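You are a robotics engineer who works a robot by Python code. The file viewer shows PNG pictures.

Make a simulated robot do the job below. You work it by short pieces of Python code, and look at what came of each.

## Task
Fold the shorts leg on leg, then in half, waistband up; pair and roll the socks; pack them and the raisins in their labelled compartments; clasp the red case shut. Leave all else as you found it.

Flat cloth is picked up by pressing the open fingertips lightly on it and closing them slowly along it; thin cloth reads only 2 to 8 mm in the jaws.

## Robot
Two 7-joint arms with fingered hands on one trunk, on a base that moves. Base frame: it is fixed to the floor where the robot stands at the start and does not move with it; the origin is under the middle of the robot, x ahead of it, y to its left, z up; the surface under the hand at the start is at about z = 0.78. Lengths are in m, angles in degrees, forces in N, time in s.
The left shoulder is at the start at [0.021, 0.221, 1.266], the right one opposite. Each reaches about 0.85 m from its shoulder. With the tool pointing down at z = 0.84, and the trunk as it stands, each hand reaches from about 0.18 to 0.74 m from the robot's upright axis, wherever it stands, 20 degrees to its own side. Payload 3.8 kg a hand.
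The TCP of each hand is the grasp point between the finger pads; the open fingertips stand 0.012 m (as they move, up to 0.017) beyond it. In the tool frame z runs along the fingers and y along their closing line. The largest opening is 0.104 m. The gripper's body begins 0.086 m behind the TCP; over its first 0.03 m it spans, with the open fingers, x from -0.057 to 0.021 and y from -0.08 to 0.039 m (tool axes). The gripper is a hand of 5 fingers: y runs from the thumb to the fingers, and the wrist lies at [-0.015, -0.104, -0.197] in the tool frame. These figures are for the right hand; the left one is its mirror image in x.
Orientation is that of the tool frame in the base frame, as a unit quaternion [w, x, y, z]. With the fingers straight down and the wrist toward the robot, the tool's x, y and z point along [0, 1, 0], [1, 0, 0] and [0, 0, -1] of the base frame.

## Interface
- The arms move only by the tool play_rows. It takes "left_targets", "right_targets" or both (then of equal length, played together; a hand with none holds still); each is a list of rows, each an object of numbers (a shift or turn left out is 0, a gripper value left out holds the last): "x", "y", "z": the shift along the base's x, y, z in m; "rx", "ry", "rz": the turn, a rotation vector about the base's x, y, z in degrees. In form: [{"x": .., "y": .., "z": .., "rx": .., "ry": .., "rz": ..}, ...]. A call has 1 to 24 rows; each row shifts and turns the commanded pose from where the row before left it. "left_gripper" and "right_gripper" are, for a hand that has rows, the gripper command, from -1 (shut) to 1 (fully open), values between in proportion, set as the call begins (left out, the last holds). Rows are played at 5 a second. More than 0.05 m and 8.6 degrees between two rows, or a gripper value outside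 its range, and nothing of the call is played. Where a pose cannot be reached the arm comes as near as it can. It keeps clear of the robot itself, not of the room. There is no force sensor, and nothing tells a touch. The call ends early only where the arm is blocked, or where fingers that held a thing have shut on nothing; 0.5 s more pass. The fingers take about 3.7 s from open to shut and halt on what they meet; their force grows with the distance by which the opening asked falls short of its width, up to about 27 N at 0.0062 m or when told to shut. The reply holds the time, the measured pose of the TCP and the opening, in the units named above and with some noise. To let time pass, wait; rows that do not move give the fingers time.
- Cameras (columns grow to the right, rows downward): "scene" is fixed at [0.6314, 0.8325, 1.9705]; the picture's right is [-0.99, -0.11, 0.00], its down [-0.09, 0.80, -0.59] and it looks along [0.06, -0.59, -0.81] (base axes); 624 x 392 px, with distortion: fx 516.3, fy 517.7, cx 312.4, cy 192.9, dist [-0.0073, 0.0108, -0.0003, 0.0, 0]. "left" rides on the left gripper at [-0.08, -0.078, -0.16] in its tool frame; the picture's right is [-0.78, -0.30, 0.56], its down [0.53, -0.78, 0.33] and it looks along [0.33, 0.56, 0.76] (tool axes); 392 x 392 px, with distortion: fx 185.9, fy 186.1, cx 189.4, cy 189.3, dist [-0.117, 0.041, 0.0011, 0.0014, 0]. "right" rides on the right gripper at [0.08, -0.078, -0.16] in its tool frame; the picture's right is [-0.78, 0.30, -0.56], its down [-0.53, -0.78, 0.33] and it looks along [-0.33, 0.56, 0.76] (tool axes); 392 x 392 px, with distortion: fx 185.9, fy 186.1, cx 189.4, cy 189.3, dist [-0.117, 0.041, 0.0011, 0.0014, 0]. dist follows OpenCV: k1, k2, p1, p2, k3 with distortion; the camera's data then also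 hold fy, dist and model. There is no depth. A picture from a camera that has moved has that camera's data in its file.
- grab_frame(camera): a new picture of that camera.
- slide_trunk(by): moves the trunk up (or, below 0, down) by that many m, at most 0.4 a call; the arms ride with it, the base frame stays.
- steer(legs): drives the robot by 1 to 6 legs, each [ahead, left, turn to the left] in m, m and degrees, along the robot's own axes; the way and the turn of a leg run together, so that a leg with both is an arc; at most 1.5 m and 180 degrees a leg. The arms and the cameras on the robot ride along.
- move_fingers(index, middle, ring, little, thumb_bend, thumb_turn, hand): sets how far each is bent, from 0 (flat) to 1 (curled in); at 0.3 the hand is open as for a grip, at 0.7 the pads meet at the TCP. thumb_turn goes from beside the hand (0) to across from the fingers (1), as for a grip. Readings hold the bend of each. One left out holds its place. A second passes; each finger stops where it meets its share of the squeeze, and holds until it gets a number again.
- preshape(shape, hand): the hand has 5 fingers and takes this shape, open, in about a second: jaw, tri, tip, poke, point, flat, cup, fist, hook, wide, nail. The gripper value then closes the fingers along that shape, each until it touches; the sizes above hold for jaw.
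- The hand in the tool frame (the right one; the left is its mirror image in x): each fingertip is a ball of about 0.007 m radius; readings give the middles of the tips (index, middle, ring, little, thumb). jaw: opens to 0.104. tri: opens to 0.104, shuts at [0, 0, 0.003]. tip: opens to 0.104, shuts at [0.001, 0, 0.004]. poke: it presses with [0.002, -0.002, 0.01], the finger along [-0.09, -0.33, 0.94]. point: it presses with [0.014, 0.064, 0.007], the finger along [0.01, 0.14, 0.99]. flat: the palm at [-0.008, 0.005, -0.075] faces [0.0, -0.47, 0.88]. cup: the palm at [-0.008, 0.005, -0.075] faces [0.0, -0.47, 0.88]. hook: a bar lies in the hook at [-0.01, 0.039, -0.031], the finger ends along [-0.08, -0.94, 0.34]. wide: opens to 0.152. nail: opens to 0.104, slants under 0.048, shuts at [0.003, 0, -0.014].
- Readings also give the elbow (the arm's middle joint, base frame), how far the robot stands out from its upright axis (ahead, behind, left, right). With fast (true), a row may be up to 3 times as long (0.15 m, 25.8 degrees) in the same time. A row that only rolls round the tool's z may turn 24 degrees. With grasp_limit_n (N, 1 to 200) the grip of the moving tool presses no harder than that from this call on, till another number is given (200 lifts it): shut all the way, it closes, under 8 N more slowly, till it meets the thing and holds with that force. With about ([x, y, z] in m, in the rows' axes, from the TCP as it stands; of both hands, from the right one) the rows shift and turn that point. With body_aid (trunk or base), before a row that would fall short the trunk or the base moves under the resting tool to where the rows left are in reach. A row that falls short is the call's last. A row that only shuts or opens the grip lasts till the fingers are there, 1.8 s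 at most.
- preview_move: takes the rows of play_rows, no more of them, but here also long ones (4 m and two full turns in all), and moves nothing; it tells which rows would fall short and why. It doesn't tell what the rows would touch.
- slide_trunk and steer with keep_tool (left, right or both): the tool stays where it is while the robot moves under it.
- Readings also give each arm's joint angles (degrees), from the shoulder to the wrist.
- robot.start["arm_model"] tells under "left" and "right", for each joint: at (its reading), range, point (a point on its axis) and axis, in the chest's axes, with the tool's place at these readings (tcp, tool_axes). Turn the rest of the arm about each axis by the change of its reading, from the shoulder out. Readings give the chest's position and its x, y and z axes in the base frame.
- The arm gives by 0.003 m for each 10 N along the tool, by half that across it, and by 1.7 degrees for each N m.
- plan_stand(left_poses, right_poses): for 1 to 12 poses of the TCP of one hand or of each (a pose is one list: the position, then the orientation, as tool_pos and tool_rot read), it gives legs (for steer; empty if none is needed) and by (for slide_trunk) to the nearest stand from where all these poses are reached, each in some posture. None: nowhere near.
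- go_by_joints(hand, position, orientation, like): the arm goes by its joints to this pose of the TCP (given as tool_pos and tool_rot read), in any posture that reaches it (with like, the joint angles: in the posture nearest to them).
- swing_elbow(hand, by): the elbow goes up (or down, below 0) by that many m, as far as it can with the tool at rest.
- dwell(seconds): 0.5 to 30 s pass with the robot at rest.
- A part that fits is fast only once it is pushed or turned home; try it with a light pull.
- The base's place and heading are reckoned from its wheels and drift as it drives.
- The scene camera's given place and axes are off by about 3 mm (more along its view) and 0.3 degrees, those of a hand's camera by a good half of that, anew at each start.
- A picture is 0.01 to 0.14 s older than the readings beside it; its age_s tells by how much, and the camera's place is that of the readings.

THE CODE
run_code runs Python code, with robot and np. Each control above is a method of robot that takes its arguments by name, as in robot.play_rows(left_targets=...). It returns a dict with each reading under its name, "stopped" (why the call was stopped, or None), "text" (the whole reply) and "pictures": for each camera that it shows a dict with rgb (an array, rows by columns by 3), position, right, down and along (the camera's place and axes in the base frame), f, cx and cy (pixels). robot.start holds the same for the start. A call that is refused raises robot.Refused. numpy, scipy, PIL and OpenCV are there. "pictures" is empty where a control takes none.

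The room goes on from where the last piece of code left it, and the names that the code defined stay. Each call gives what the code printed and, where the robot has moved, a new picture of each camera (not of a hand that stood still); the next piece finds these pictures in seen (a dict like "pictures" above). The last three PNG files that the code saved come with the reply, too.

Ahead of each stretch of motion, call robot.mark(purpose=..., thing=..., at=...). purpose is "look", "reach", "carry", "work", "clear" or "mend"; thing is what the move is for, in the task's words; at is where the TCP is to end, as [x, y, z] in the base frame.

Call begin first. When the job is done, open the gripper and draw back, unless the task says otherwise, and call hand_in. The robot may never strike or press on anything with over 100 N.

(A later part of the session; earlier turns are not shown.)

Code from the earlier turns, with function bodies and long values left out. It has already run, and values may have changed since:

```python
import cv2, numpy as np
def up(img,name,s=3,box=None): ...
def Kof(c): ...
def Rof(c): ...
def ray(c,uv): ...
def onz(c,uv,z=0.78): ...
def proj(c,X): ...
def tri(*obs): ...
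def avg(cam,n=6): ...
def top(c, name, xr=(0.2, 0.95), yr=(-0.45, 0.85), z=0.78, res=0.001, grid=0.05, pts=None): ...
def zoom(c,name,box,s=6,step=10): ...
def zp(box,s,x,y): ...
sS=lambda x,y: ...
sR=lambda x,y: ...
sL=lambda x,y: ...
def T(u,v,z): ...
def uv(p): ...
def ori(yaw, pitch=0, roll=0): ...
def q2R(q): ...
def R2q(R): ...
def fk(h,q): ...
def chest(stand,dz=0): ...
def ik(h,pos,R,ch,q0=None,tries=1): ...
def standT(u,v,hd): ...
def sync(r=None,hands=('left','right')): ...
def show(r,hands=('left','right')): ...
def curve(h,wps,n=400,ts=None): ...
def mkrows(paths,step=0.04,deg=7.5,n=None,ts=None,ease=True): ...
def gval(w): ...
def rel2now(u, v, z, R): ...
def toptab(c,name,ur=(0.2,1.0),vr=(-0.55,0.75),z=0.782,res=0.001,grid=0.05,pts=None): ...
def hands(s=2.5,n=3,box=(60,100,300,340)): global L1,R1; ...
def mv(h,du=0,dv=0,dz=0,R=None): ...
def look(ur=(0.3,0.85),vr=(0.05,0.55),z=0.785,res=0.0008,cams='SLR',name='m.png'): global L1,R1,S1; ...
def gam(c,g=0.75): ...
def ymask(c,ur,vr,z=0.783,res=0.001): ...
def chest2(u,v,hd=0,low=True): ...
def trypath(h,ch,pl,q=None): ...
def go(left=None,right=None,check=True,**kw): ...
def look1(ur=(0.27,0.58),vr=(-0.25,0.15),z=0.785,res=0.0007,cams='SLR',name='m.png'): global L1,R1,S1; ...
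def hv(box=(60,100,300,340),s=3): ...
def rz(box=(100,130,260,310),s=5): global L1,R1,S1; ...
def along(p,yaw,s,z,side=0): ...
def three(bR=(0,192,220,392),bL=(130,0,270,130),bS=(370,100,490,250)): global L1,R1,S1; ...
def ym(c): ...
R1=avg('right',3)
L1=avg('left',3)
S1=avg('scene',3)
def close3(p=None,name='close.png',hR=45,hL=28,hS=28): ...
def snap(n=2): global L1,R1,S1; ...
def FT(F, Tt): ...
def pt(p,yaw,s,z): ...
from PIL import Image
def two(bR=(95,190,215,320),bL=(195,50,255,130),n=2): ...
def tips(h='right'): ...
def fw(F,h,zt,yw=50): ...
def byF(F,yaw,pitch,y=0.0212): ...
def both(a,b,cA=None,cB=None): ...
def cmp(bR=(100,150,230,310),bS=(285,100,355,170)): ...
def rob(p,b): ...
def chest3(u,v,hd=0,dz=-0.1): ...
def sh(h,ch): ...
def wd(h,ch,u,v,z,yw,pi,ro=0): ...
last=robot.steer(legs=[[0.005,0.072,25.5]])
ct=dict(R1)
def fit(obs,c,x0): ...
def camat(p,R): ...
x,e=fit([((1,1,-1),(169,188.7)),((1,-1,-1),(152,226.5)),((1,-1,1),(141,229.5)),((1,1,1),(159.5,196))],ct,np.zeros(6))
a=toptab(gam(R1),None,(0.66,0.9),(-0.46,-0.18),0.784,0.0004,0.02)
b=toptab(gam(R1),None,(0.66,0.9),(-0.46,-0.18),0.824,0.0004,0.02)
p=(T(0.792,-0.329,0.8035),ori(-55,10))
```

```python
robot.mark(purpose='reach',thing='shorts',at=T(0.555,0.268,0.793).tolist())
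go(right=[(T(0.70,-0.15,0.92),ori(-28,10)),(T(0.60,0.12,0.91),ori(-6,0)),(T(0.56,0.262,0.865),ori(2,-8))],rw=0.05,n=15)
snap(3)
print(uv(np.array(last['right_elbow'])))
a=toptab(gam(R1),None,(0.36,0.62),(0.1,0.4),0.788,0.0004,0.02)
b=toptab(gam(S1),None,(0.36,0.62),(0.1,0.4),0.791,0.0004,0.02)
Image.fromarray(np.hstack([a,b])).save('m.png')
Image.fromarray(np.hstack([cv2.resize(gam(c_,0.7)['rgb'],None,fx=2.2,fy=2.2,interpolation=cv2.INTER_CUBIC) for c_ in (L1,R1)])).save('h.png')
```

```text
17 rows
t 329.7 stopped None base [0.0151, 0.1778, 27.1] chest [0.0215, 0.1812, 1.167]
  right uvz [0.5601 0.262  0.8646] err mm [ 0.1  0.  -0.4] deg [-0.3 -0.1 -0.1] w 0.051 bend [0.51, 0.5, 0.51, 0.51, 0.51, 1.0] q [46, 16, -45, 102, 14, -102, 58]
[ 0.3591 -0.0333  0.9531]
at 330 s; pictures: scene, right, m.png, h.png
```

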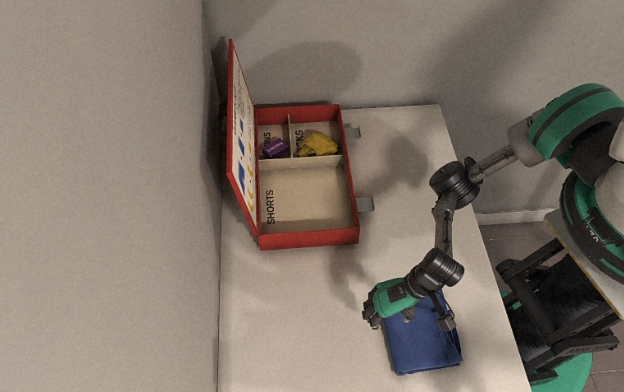

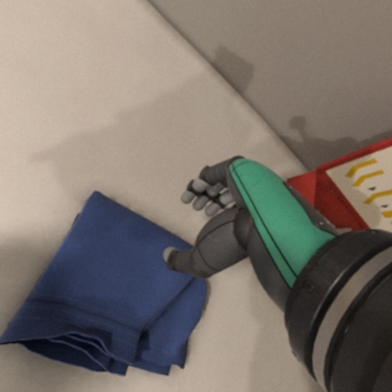

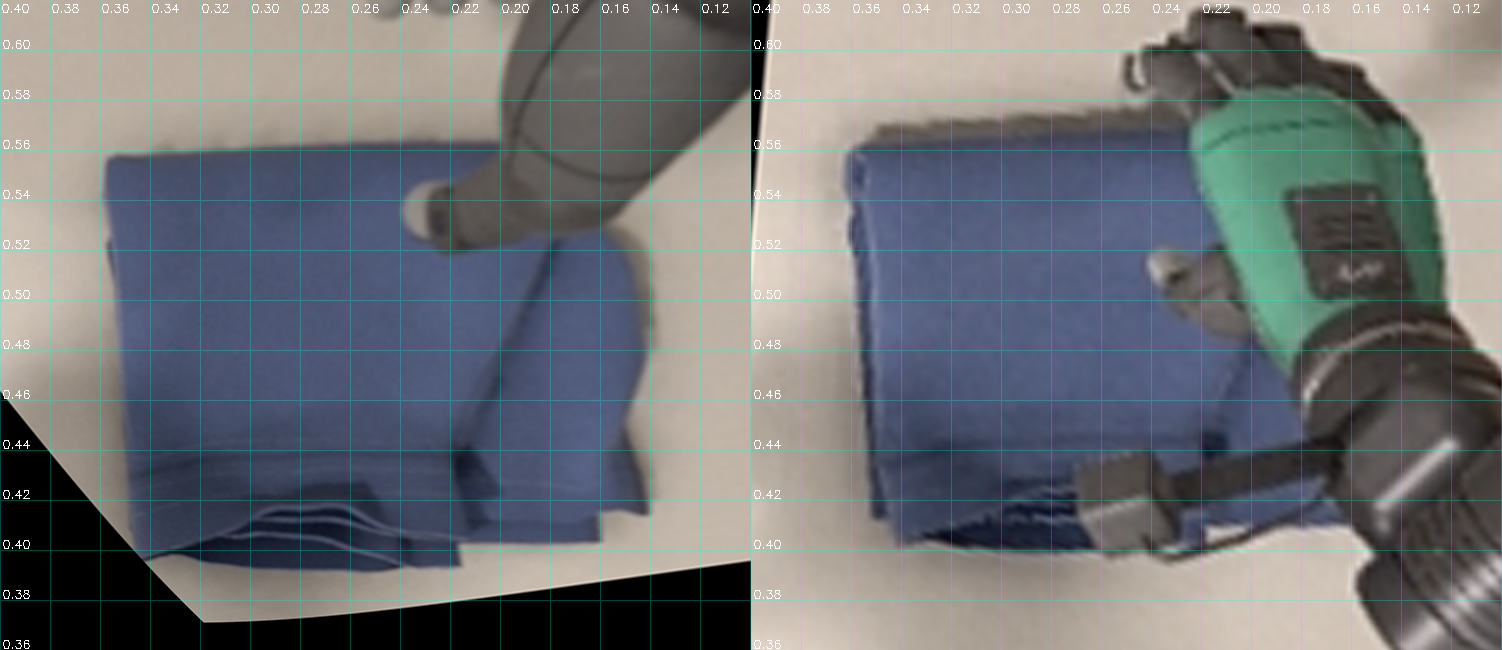

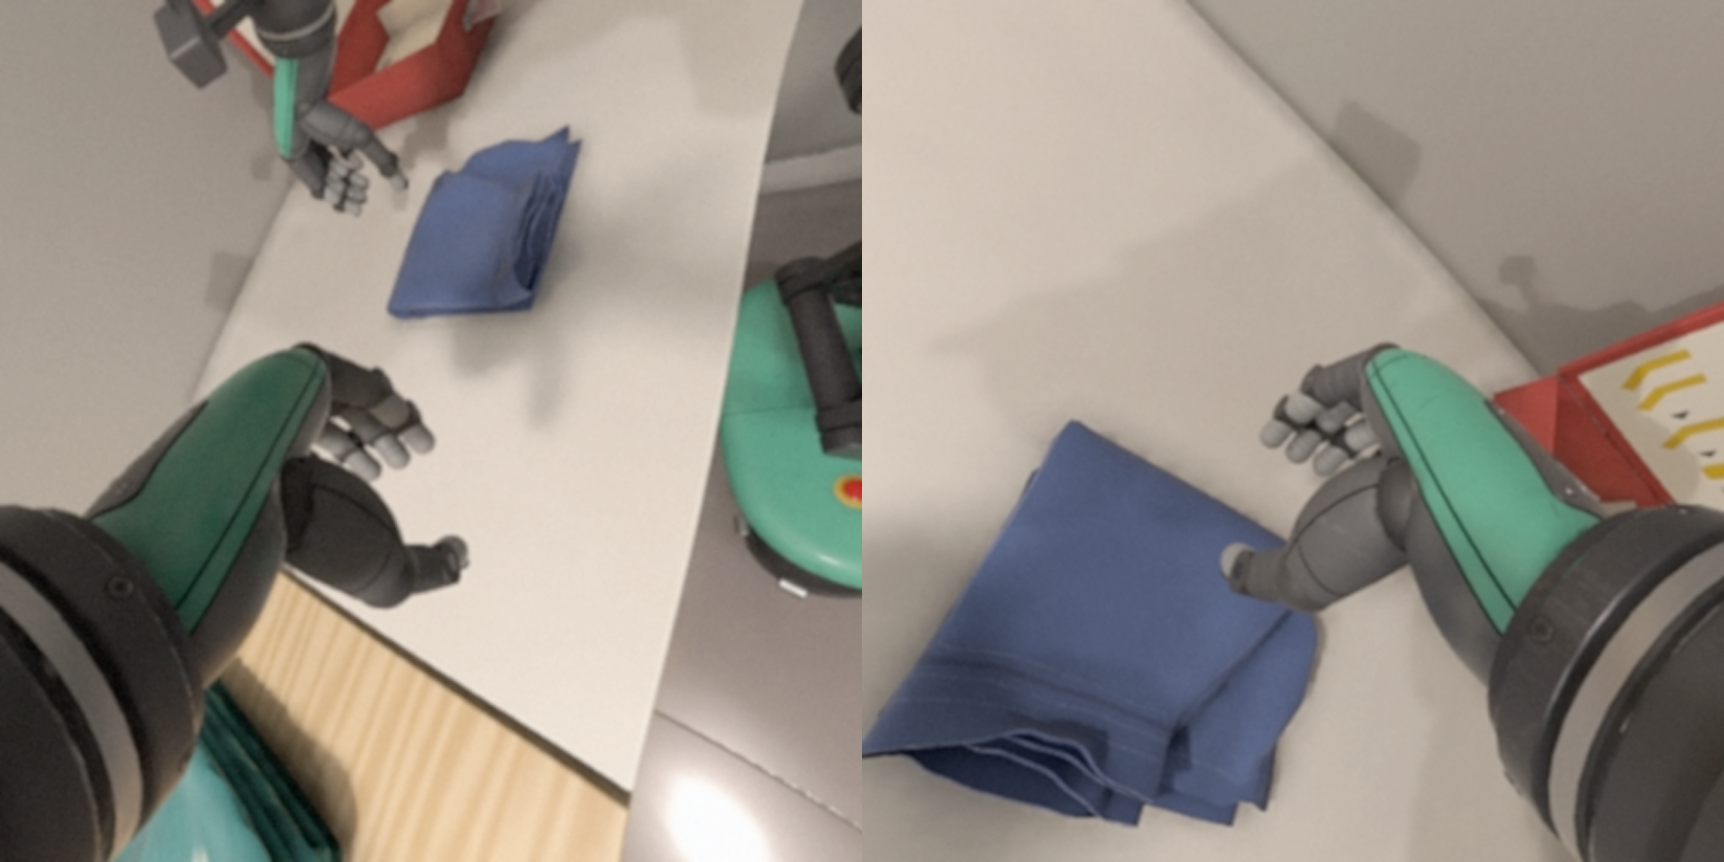

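```python
c=(0.562,0.266); P=lambda s,z:pt(c,2,s,z)
w1=FT(P(0.026,0.7864),P(-0.036,0.7925)); w2=FT(P(0.006,0.7861),P(-0.034,0.7905)); w3=FT(P(-0.0185,0.787),P(-0.033,0.790))
print(w1[1:],w2[1:],w3[1:])
go(right=[(w1[0][0]+[0,0,0.025],w1[0][1]),w1[0]],n=4,quiet=True)
robot.mark(purpose='carry',thing='shorts',at=T(0.775,-0.11,0.80).tolist())
go(right=[w2[0],w3[0],w3[0]],rw=0,n=11,ts=[4.5,9.5,11],ease=False)
for q in tips(): print(uv(q))
snap(1)
Image.fromarray(np.hstack([cv2.resize(gam(c_,0.7)['rgb'],None,fx=2.2,fy=2.2,interpolation=cv2.INTER_CUBIC) for c_ in (L1,R1)])).save('h.png')
```

```text
(np.float64(0.047799357942116844), np.float64(2.0), np.float64(-4.7)) (np.float64(0.02574127234569004), np.float64(2.0), np.float64(-4.8)) (np.float64(0.00030709289496087464), np.float64(2.0), np.float64(-7.8))
11 rows
t 333.4 stopped None base [0.0151, 0.1778, 27.1] chest [0.0213, 0.1813, 1.1666]
  right uvz [0.5371 0.2652 0.7938] err mm [0.3 0.1 1.8] deg [-0.  -0.   0.1] w 0.0045 bend [0.7, 0.7, 0.71, 0.72, 0.66, 1.0] q [39, 18, -50, 101, 10, -94, 62]
[0.5455 0.2716 0.7894]
[0.5419 0.2551 0.7891]
[0.5398 0.2376 0.7938]
[0.5437 0.2226 0.8048]
[0.5234 0.2646 0.7926]
at 334 s; pictures: scene, right, h.png
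```

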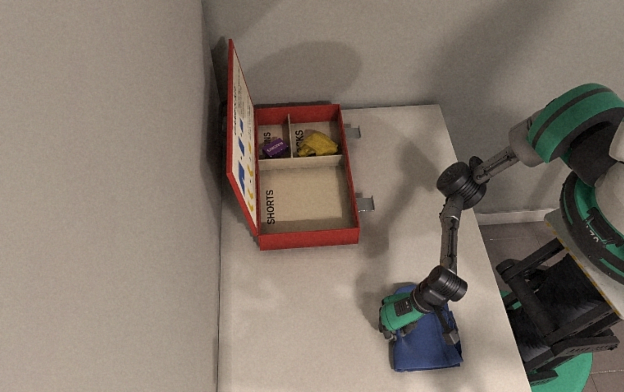

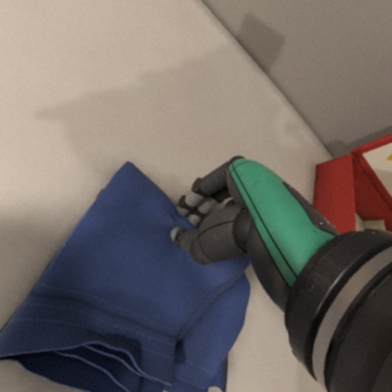

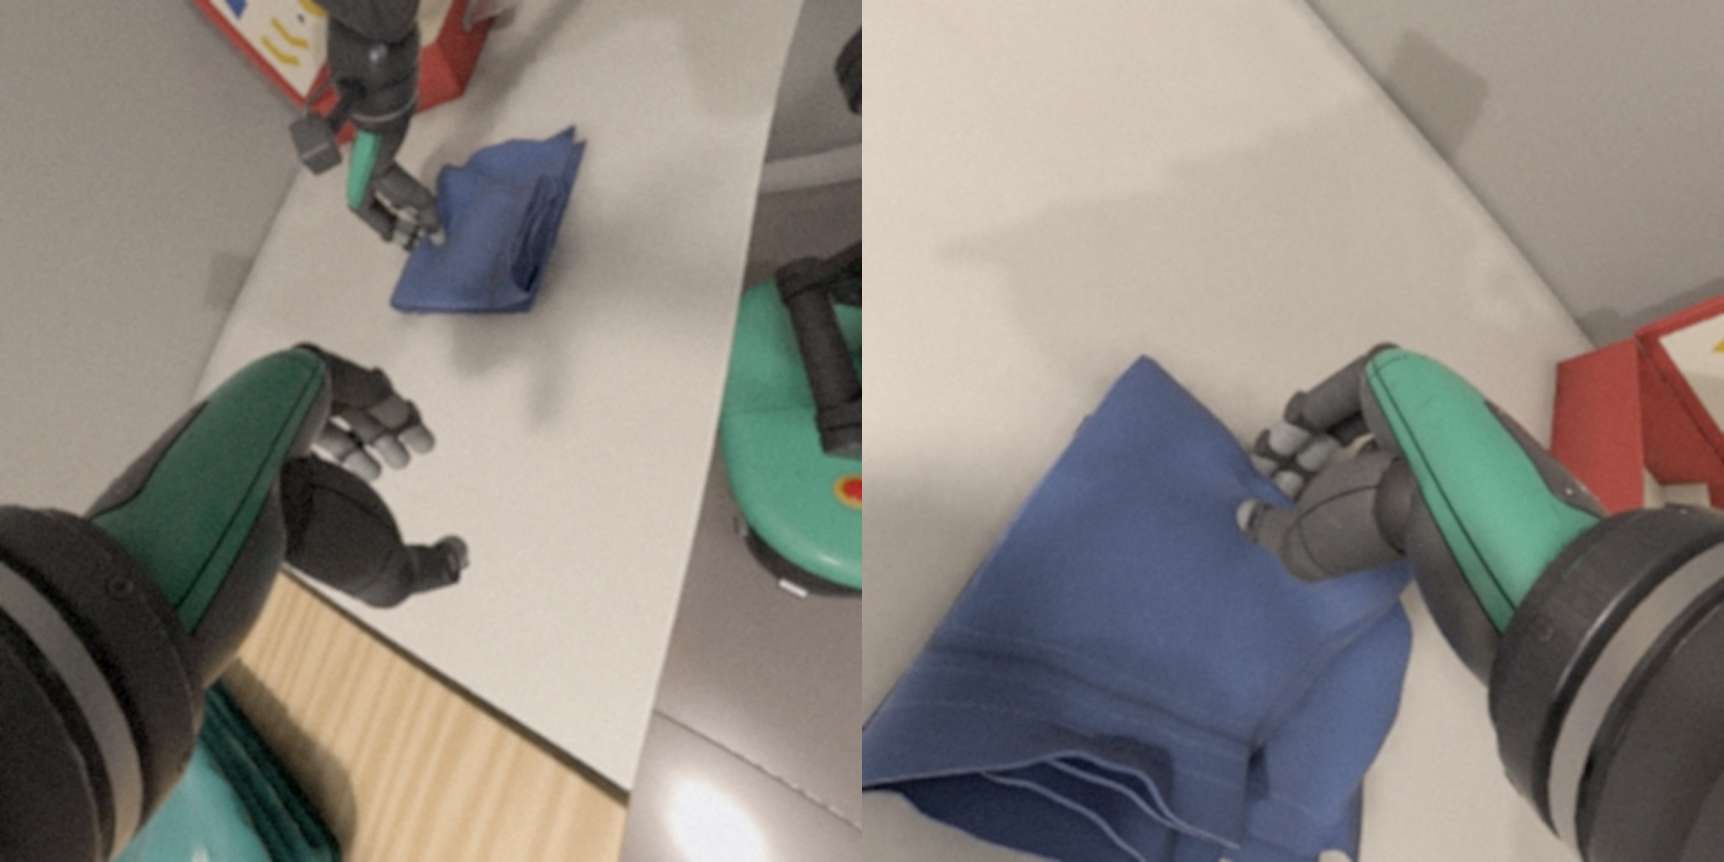

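```python
go(right=[(T(0.532,0.265,0.84),ori(2,-4)),(T(0.505,0.26,0.915),ori(1,4))],n=6)
snap(1)
Image.fromarray(np.hstack([cv2.resize(gam(c_,0.7)['rgb'],None,fx=2.2,fy=2.2,interpolation=cv2.INTER_CUBIC) for c_ in (L1,R1)])).save('h.png')
```

```text
6 rows
t 335.3 stopped None base [0.0151, 0.1778, 27.1] chest [0.0217, 0.1815, 1.1665]
  right uvz [0.5049 0.2598 0.9143] err mm [-0.1 -0.2 -0.7] deg [ 0.2  0.  -0.3] w 0.0 bend [0.66, 0.7, 0.72, 0.72, 0.68, 1.0] q [44, 18, -52, 120, 3, -112, 65]
at 337 s; pictures: scene, right, h.png
```

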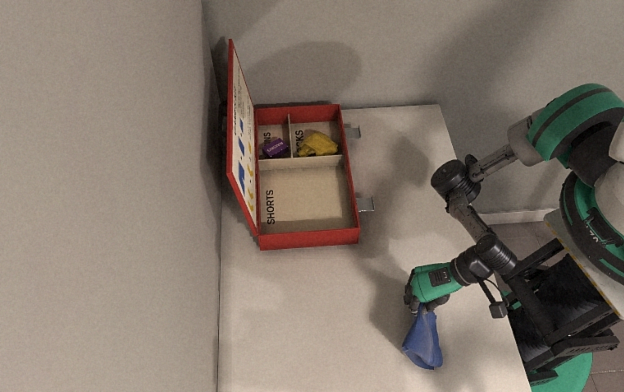

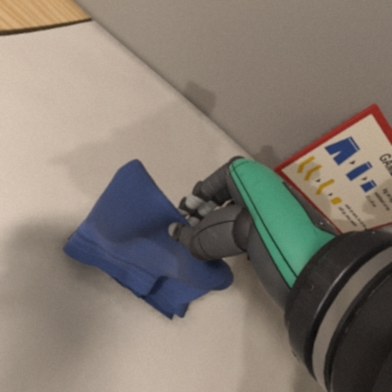

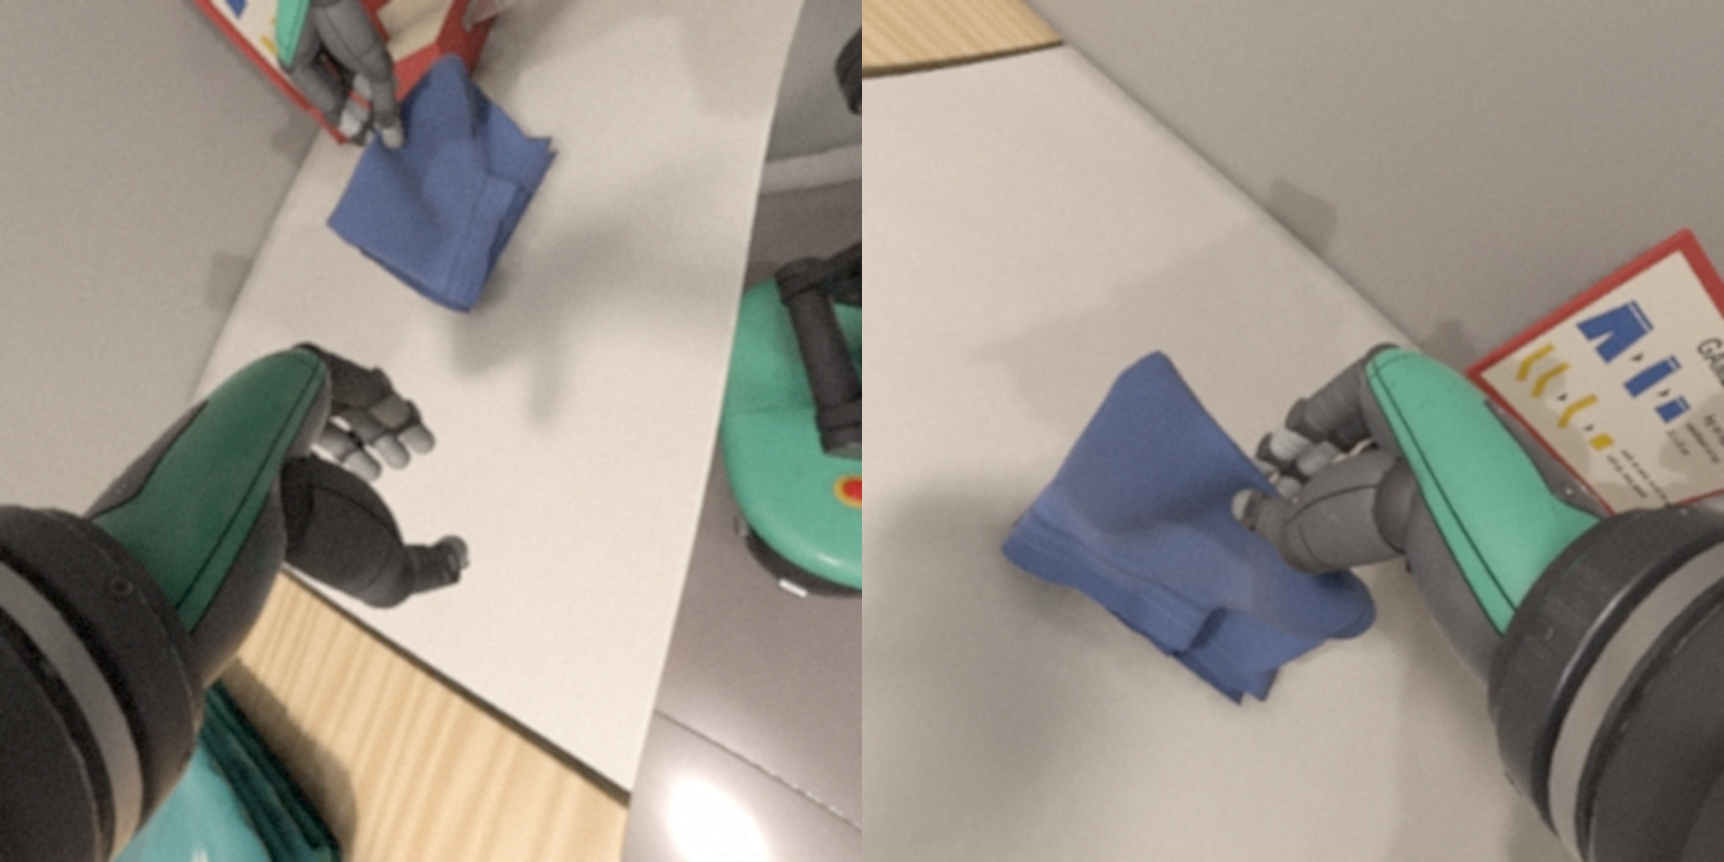

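```python
go(right=[(T(0.525,0.22,0.985),ori(0,16)),(T(0.575,0.09,1.03),ori(0,22)),(T(0.64,-0.06,1.03),ori(0,20)),(T(0.675,-0.105,1.005),ori(0,16))],n=17)
snap(2)
Image.fromarray(np.hstack([cv2.resize(gam(R1,0.7)['rgb'],None,fx=2.2,fy=2.2,interpolation=cv2.INTER_CUBIC),cv2.resize(gam(S1,0.7)['rgb'][90:286,240:436],None,fx=4.4,fy=4.4,interpolation=cv2.INTER_CUBIC)])).save('h.png')
a=toptab(gam(R1),None,(0.54,0.88),(-0.3,0.06),0.784,0.0005,0.02)
b=toptab(gam(R1),None,(0.54,0.88),(-0.3,0.06),0.85,0.0005,0.02)
Image.fromarray(np.hstack([a,b])).save('m.png')
```

```text
17 rows
t 342.3 stopped None base [0.0151, 0.1778, 27.1] chest [0.0218, 0.1814, 1.1664]
  right uvz [ 0.6751 -0.1047  1.0043] err mm [ 0.1  0.3 -0.7] deg [ 0.2 -0.2 -0.3] w 0.0 bend [0.65, 0.7, 0.72, 0.72, 0.69, 1.0] q [9, 63, 14, 117, 41, -70, 34]
at 346 s; pictures: scene, right, h.png, m.png
```

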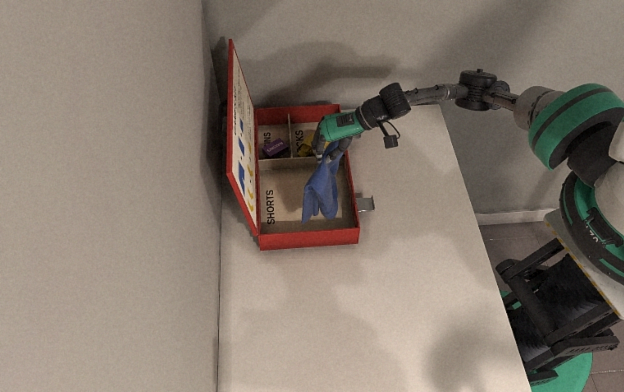

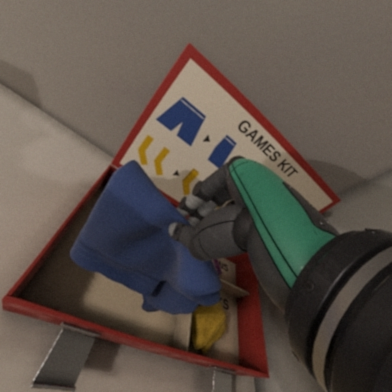

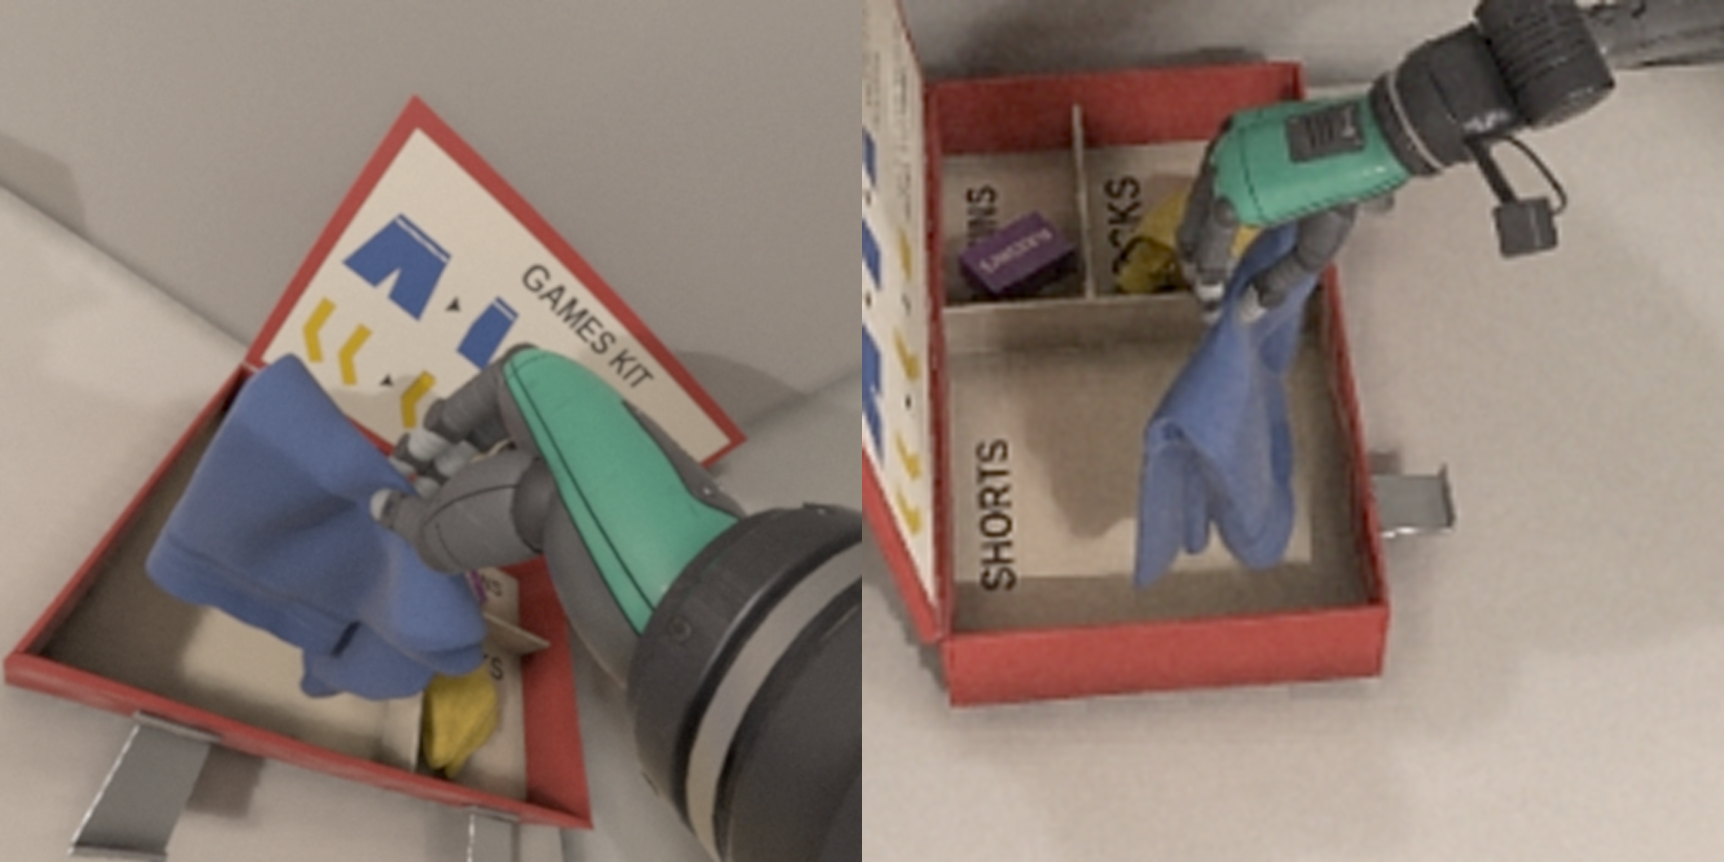

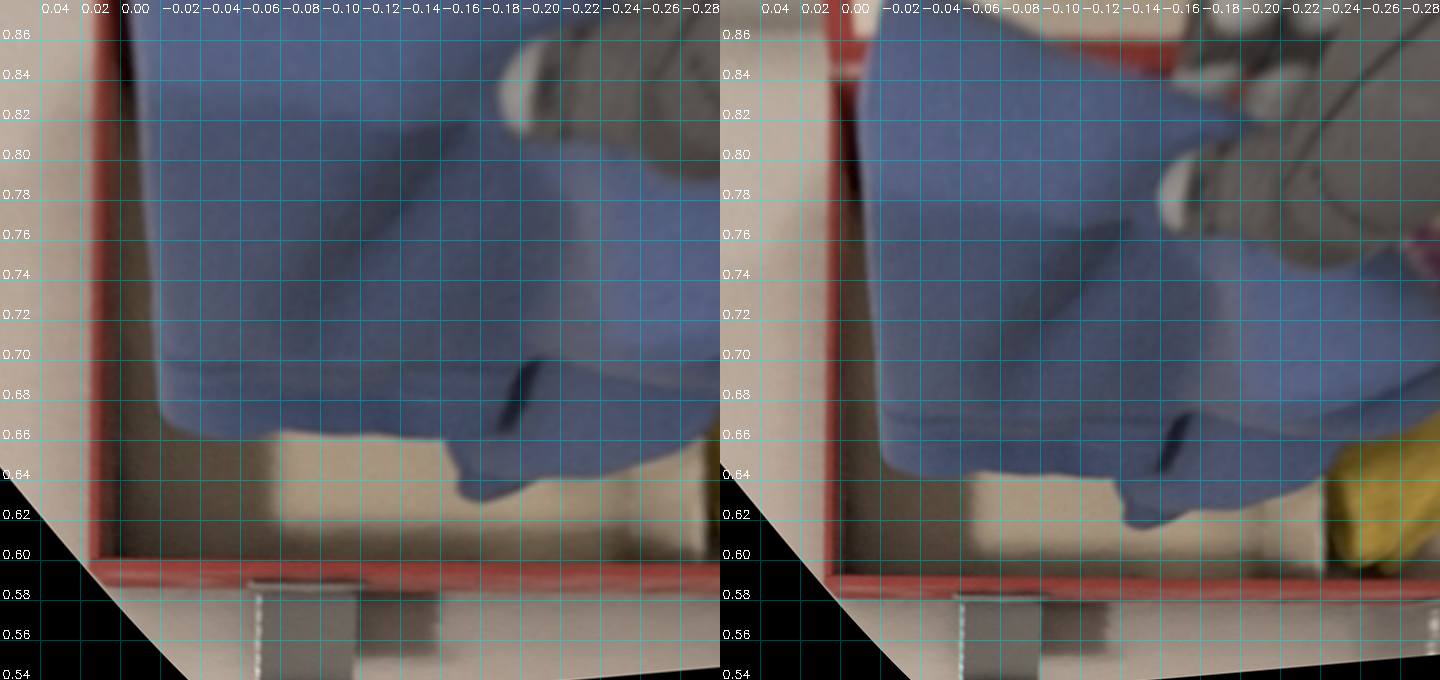

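```python
p1=[(T(0.62,-0.108,1.03),ori(-1,10)),(T(0.535,-0.112,1.025),ori(-2,2)),(T(0.525,-0.112,0.985),ori(-2,0))]
p2=[(T(0.58,-0.112,0.965),ori(-2,0)),(T(0.66,-0.112,0.92),ori(-2,2))]
go(right=p1+p2,prev=True)
go(right=p1,n=9,quiet=True)
print(last['right_joint angles'],uv(np.array(last['right_elbow'])))
go(right=p2,n=7)
def view2(box=(240,90,436,286)):
    snap(1)
    Image.fromarray(np.hstack([cv2.resize(gam(R1,0.7)['rgb'],None,fx=2.2,fy=2.2,interpolation=cv2.INTER_CUBIC),cv2.resize(gam(S1,0.7)['rgb'][box[1]:box[3],box[0]:box[2]],(862,862),interpolation=cv2.INTER_CUBIC)])).save('h.png')
view2()
```

```text
11 rows: every row is in reach
right fingertips at the last pose, as now bent (base frame): [[0.678, 0.024, 0.915], [0.675, 0.007, 0.914], [0.674, -0.011, 0.92], [0.677, -0.026, 0.932], [0.661, 0.02, 0.916]]
[-8.9, 49.7, 38.3, 137.4, 48.8, -97.4, 30.0] [ 0.1928 -0.2605  0.9871]
7 rows
t 352.3 stopped None base [0.0151, 0.1778, 27.1] chest [0.0216, 0.1814, 1.1668]
  right uvz [ 0.6606 -0.1121  0.9192] err mm [ 0.6 -0.1 -0.8] deg [-0.3  0.3  0. ] w 0.0 bend [0.66, 0.7, 0.72, 0.72, 0.69, 1.0] q [13, 59, 5, 109, 43, -76, 31]
at 353 s; pictures: scene, right, h.png
```

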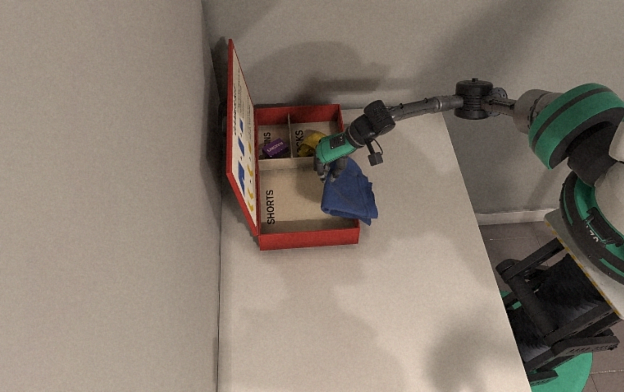

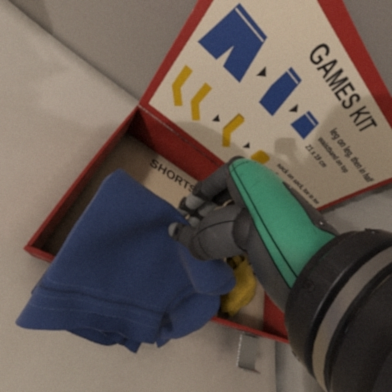

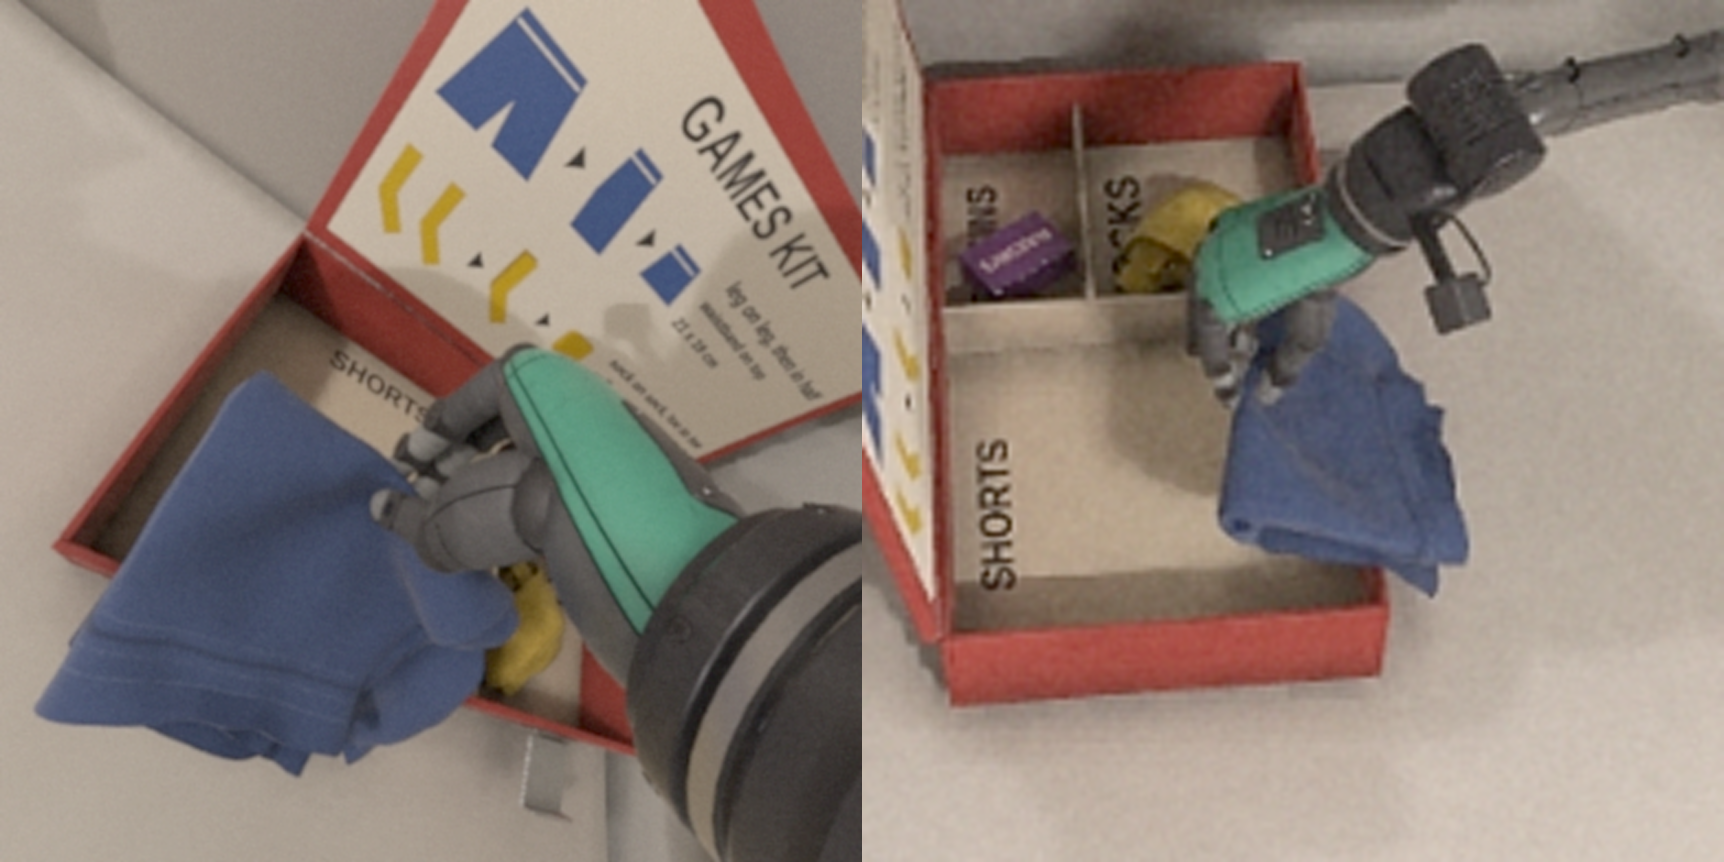

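```python
go(right=[(T(0.71,-0.112,0.872),ori(-2,2)),(T(0.755,-0.112,0.835),ori(-2,4)),(T(0.785,-0.112,0.815),ori(-2,6))],n=9)
view2()
toptab(gam(R1),'m.png',(0.56,0.88),(-0.3,0.06),0.792,0.0005,0.02)
```

```text
9 rows
t 354.8 stopped None base [0.0151, 0.1778, 27.1] chest [0.0216, 0.1814, 1.1668]
  right uvz [ 0.7854 -0.1113  0.8143] err mm [ 0.4  0.7 -0.7] deg [-0.2  0.3  0.1] w 0.0 bend [0.65, 0.7, 0.72, 0.72, 0.69, 1.0] q [37, 43, -15, 71, 32, -55, 18]
at 355 s; pictures: scene, right, h.png, m.png
```

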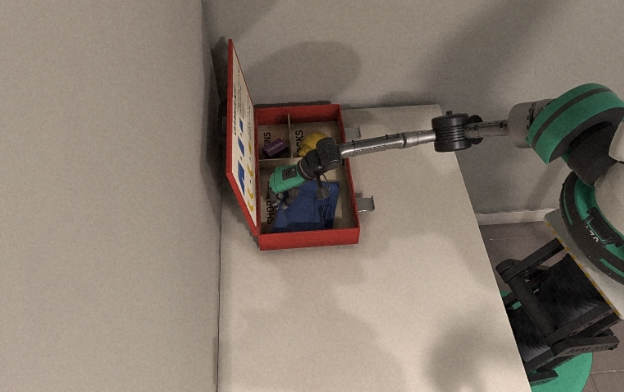

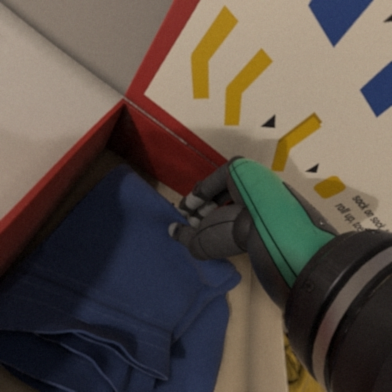

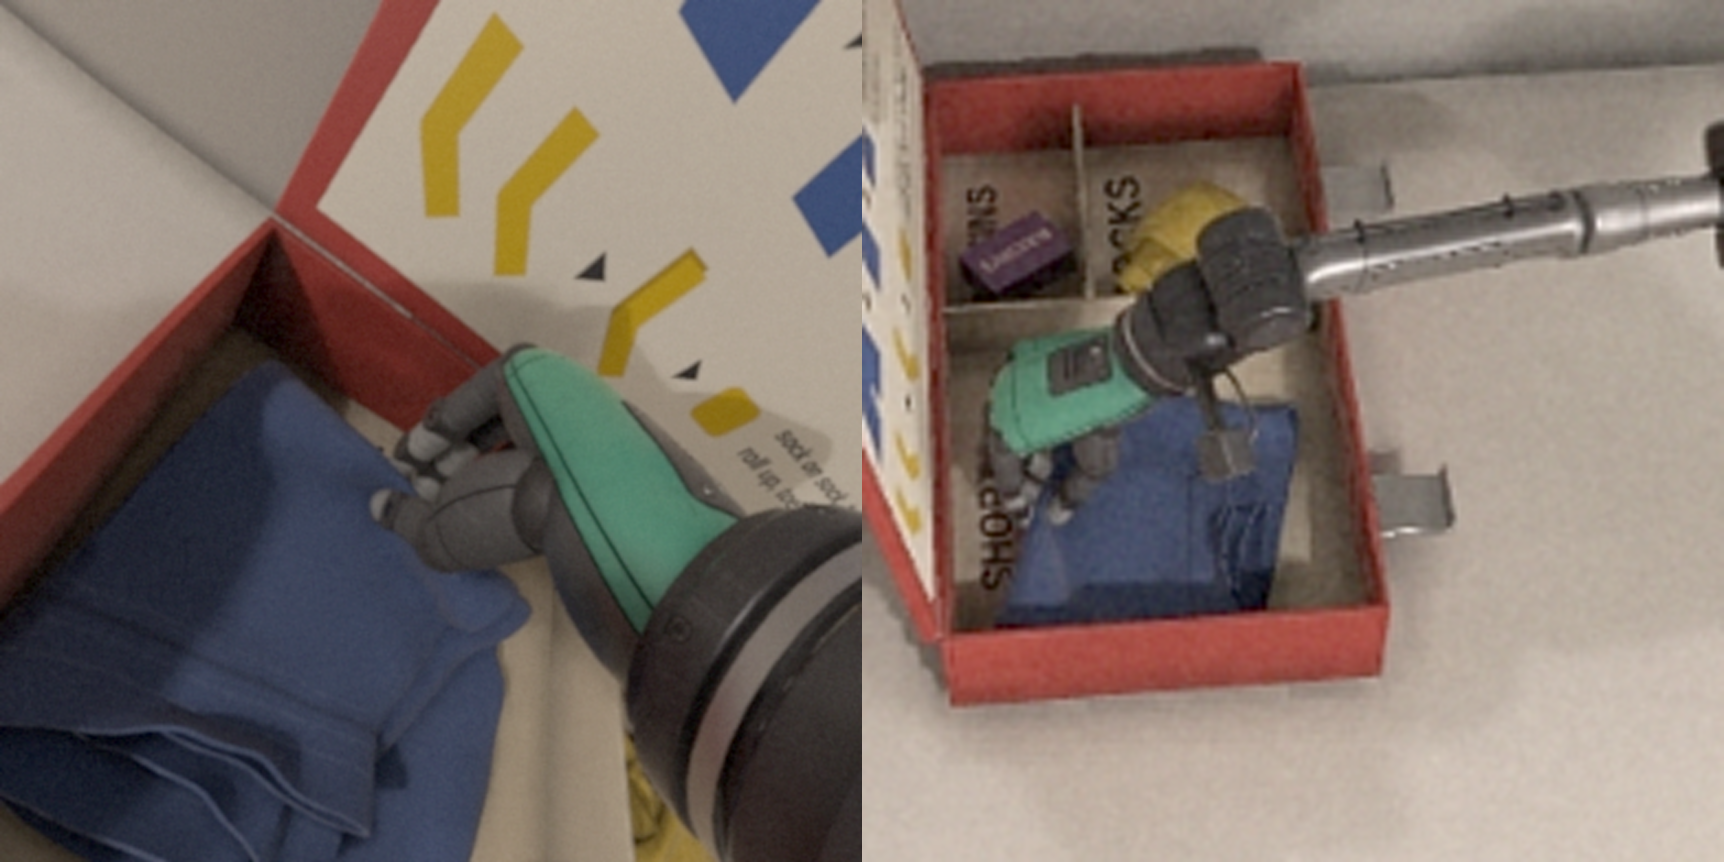

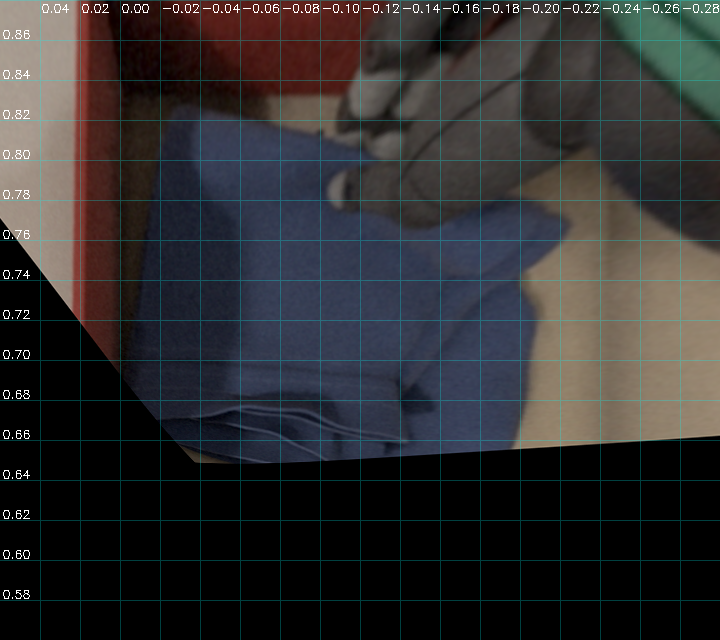

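```python
go(right=[(T(0.786,-0.117,0.808),ori(5,0)),(T(0.786,-0.120,0.7995),ori(9,-2))],n=4,quiet=True)
robot.mark(purpose='clear',thing='shorts',at=T(0.78,-0.12,0.90).tolist())
go(right=[(T(0.790,-0.1195,0.800),ori(9,0)),(T(0.790,-0.1195,0.803),ori(9,2))],rw=0.03,n=7,ts=[5,7],ease=False)
view2()
toptab(gam(R1),'m.png',(0.56,0.88),(-0.3,0.06),0.792,0.0005,0.02)
```

```text
7 rows
t 358.6 stopped None base [0.0152, 0.1778, 27.1] chest [0.0221, 0.1814, 1.1667]
  right uvz [ 0.7901 -0.1196  0.8024] err mm [ 0.1 -0.1 -0.6] deg [-0.1  0.2 -0. ] w 0.0265 bend [0.65, 0.63, 0.63, 0.64, 0.62, 1.0] q [43, 42, -16, 60, 45, -54, -3]
at 359 s; pictures: scene, right, h.png, m.png
```

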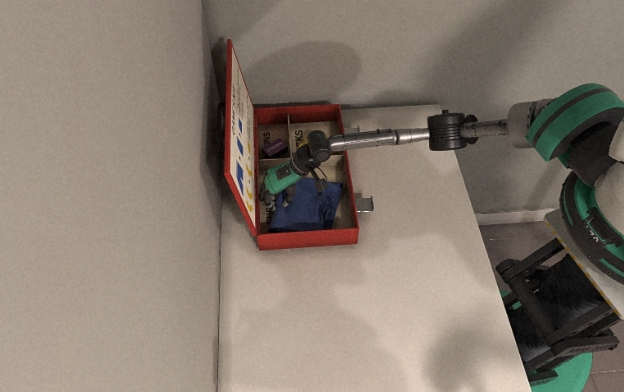

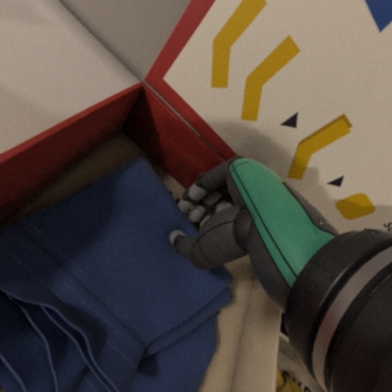

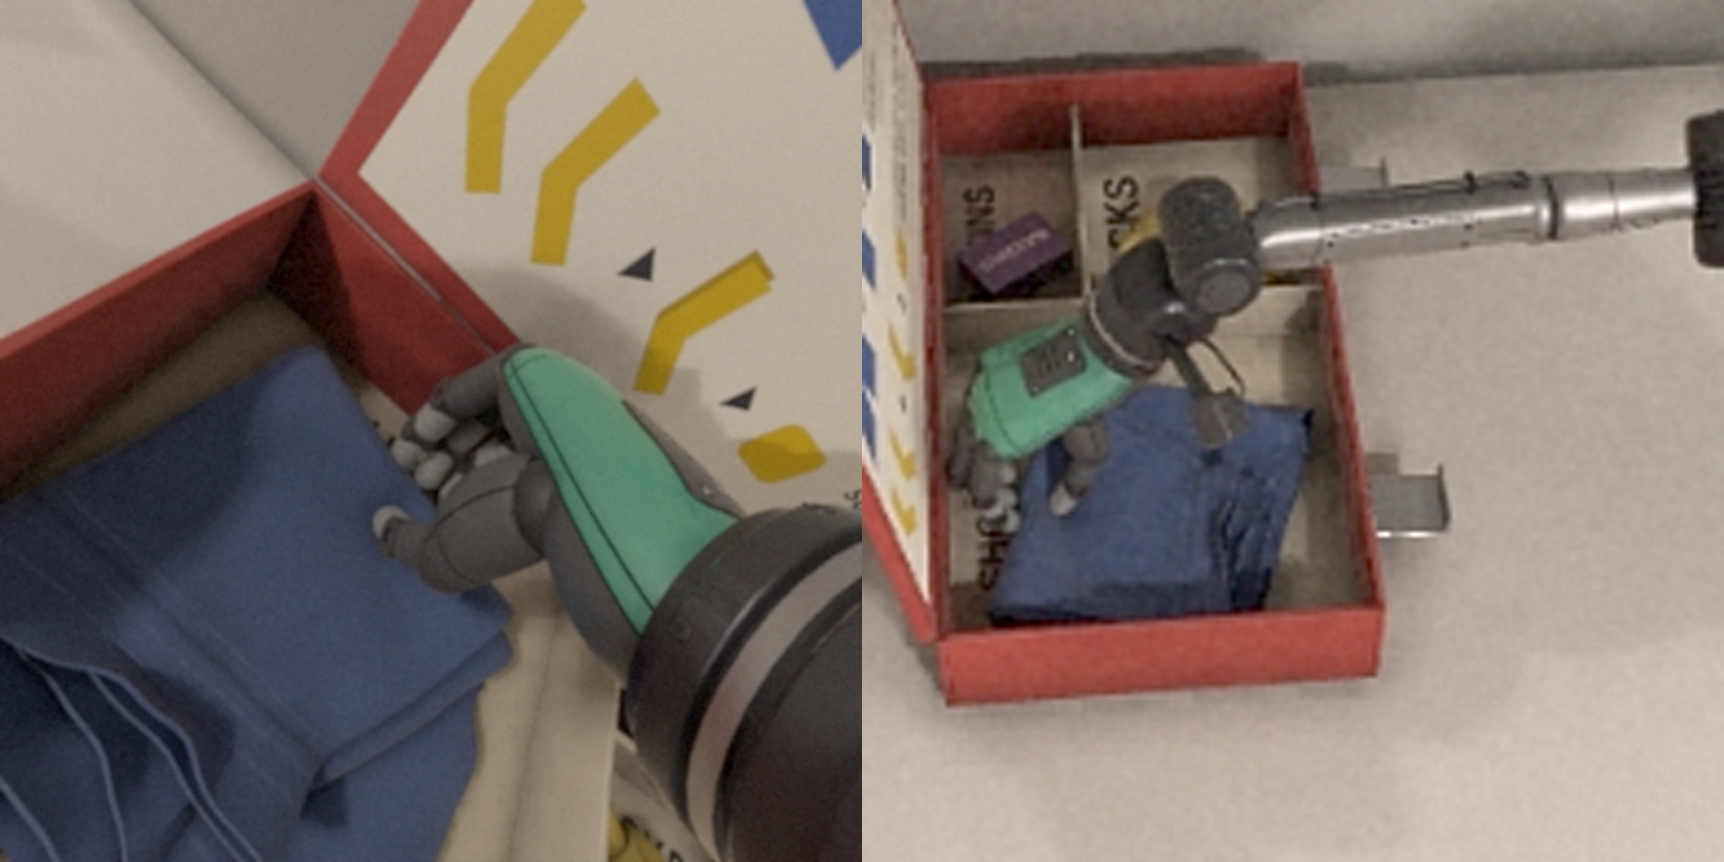

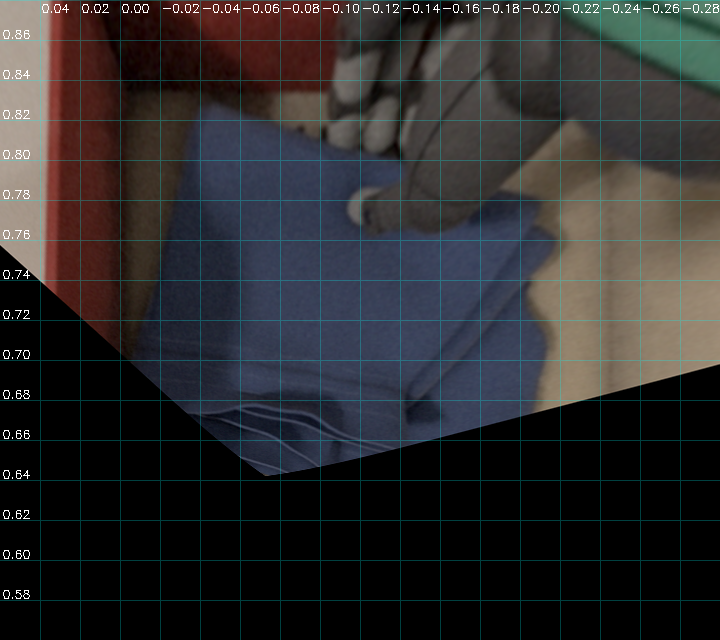

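```python
go(right=[(T(0.783,-0.12,0.825),ori(7,6)),(T(0.765,-0.125,0.88),ori(3,10)),(T(0.745,-0.14,0.94),ori(0,14))],n=6)
snap(3)
view2()
a=toptab(gam(R1,0.6),None,(0.56,0.88),(-0.3,0.06),0.792,0.0005,0.02)
b=toptab(gam(S1,0.6),None,(0.56,0.88),(-0.3,0.06),0.795,0.0005,0.02)
Image.fromarray(np.hstack([a,b])).save('m.png')
```

```text
6 rows
t 360.6 stopped None base [0.0151, 0.1778, 27.1] chest [0.0218, 0.1812, 1.1662]
  right uvz [ 0.7452 -0.14    0.9408] err mm [0.2 0.  0.8] deg [-0.2 -0.1 -0.2] w 0.0315 bend [0.59, 0.59, 0.58, 0.59, 0.58, 1.0] q [24, 57, -1, 95, 39, -61, 23]
at 361 s; pictures: scene, right, h.png, m.png
```

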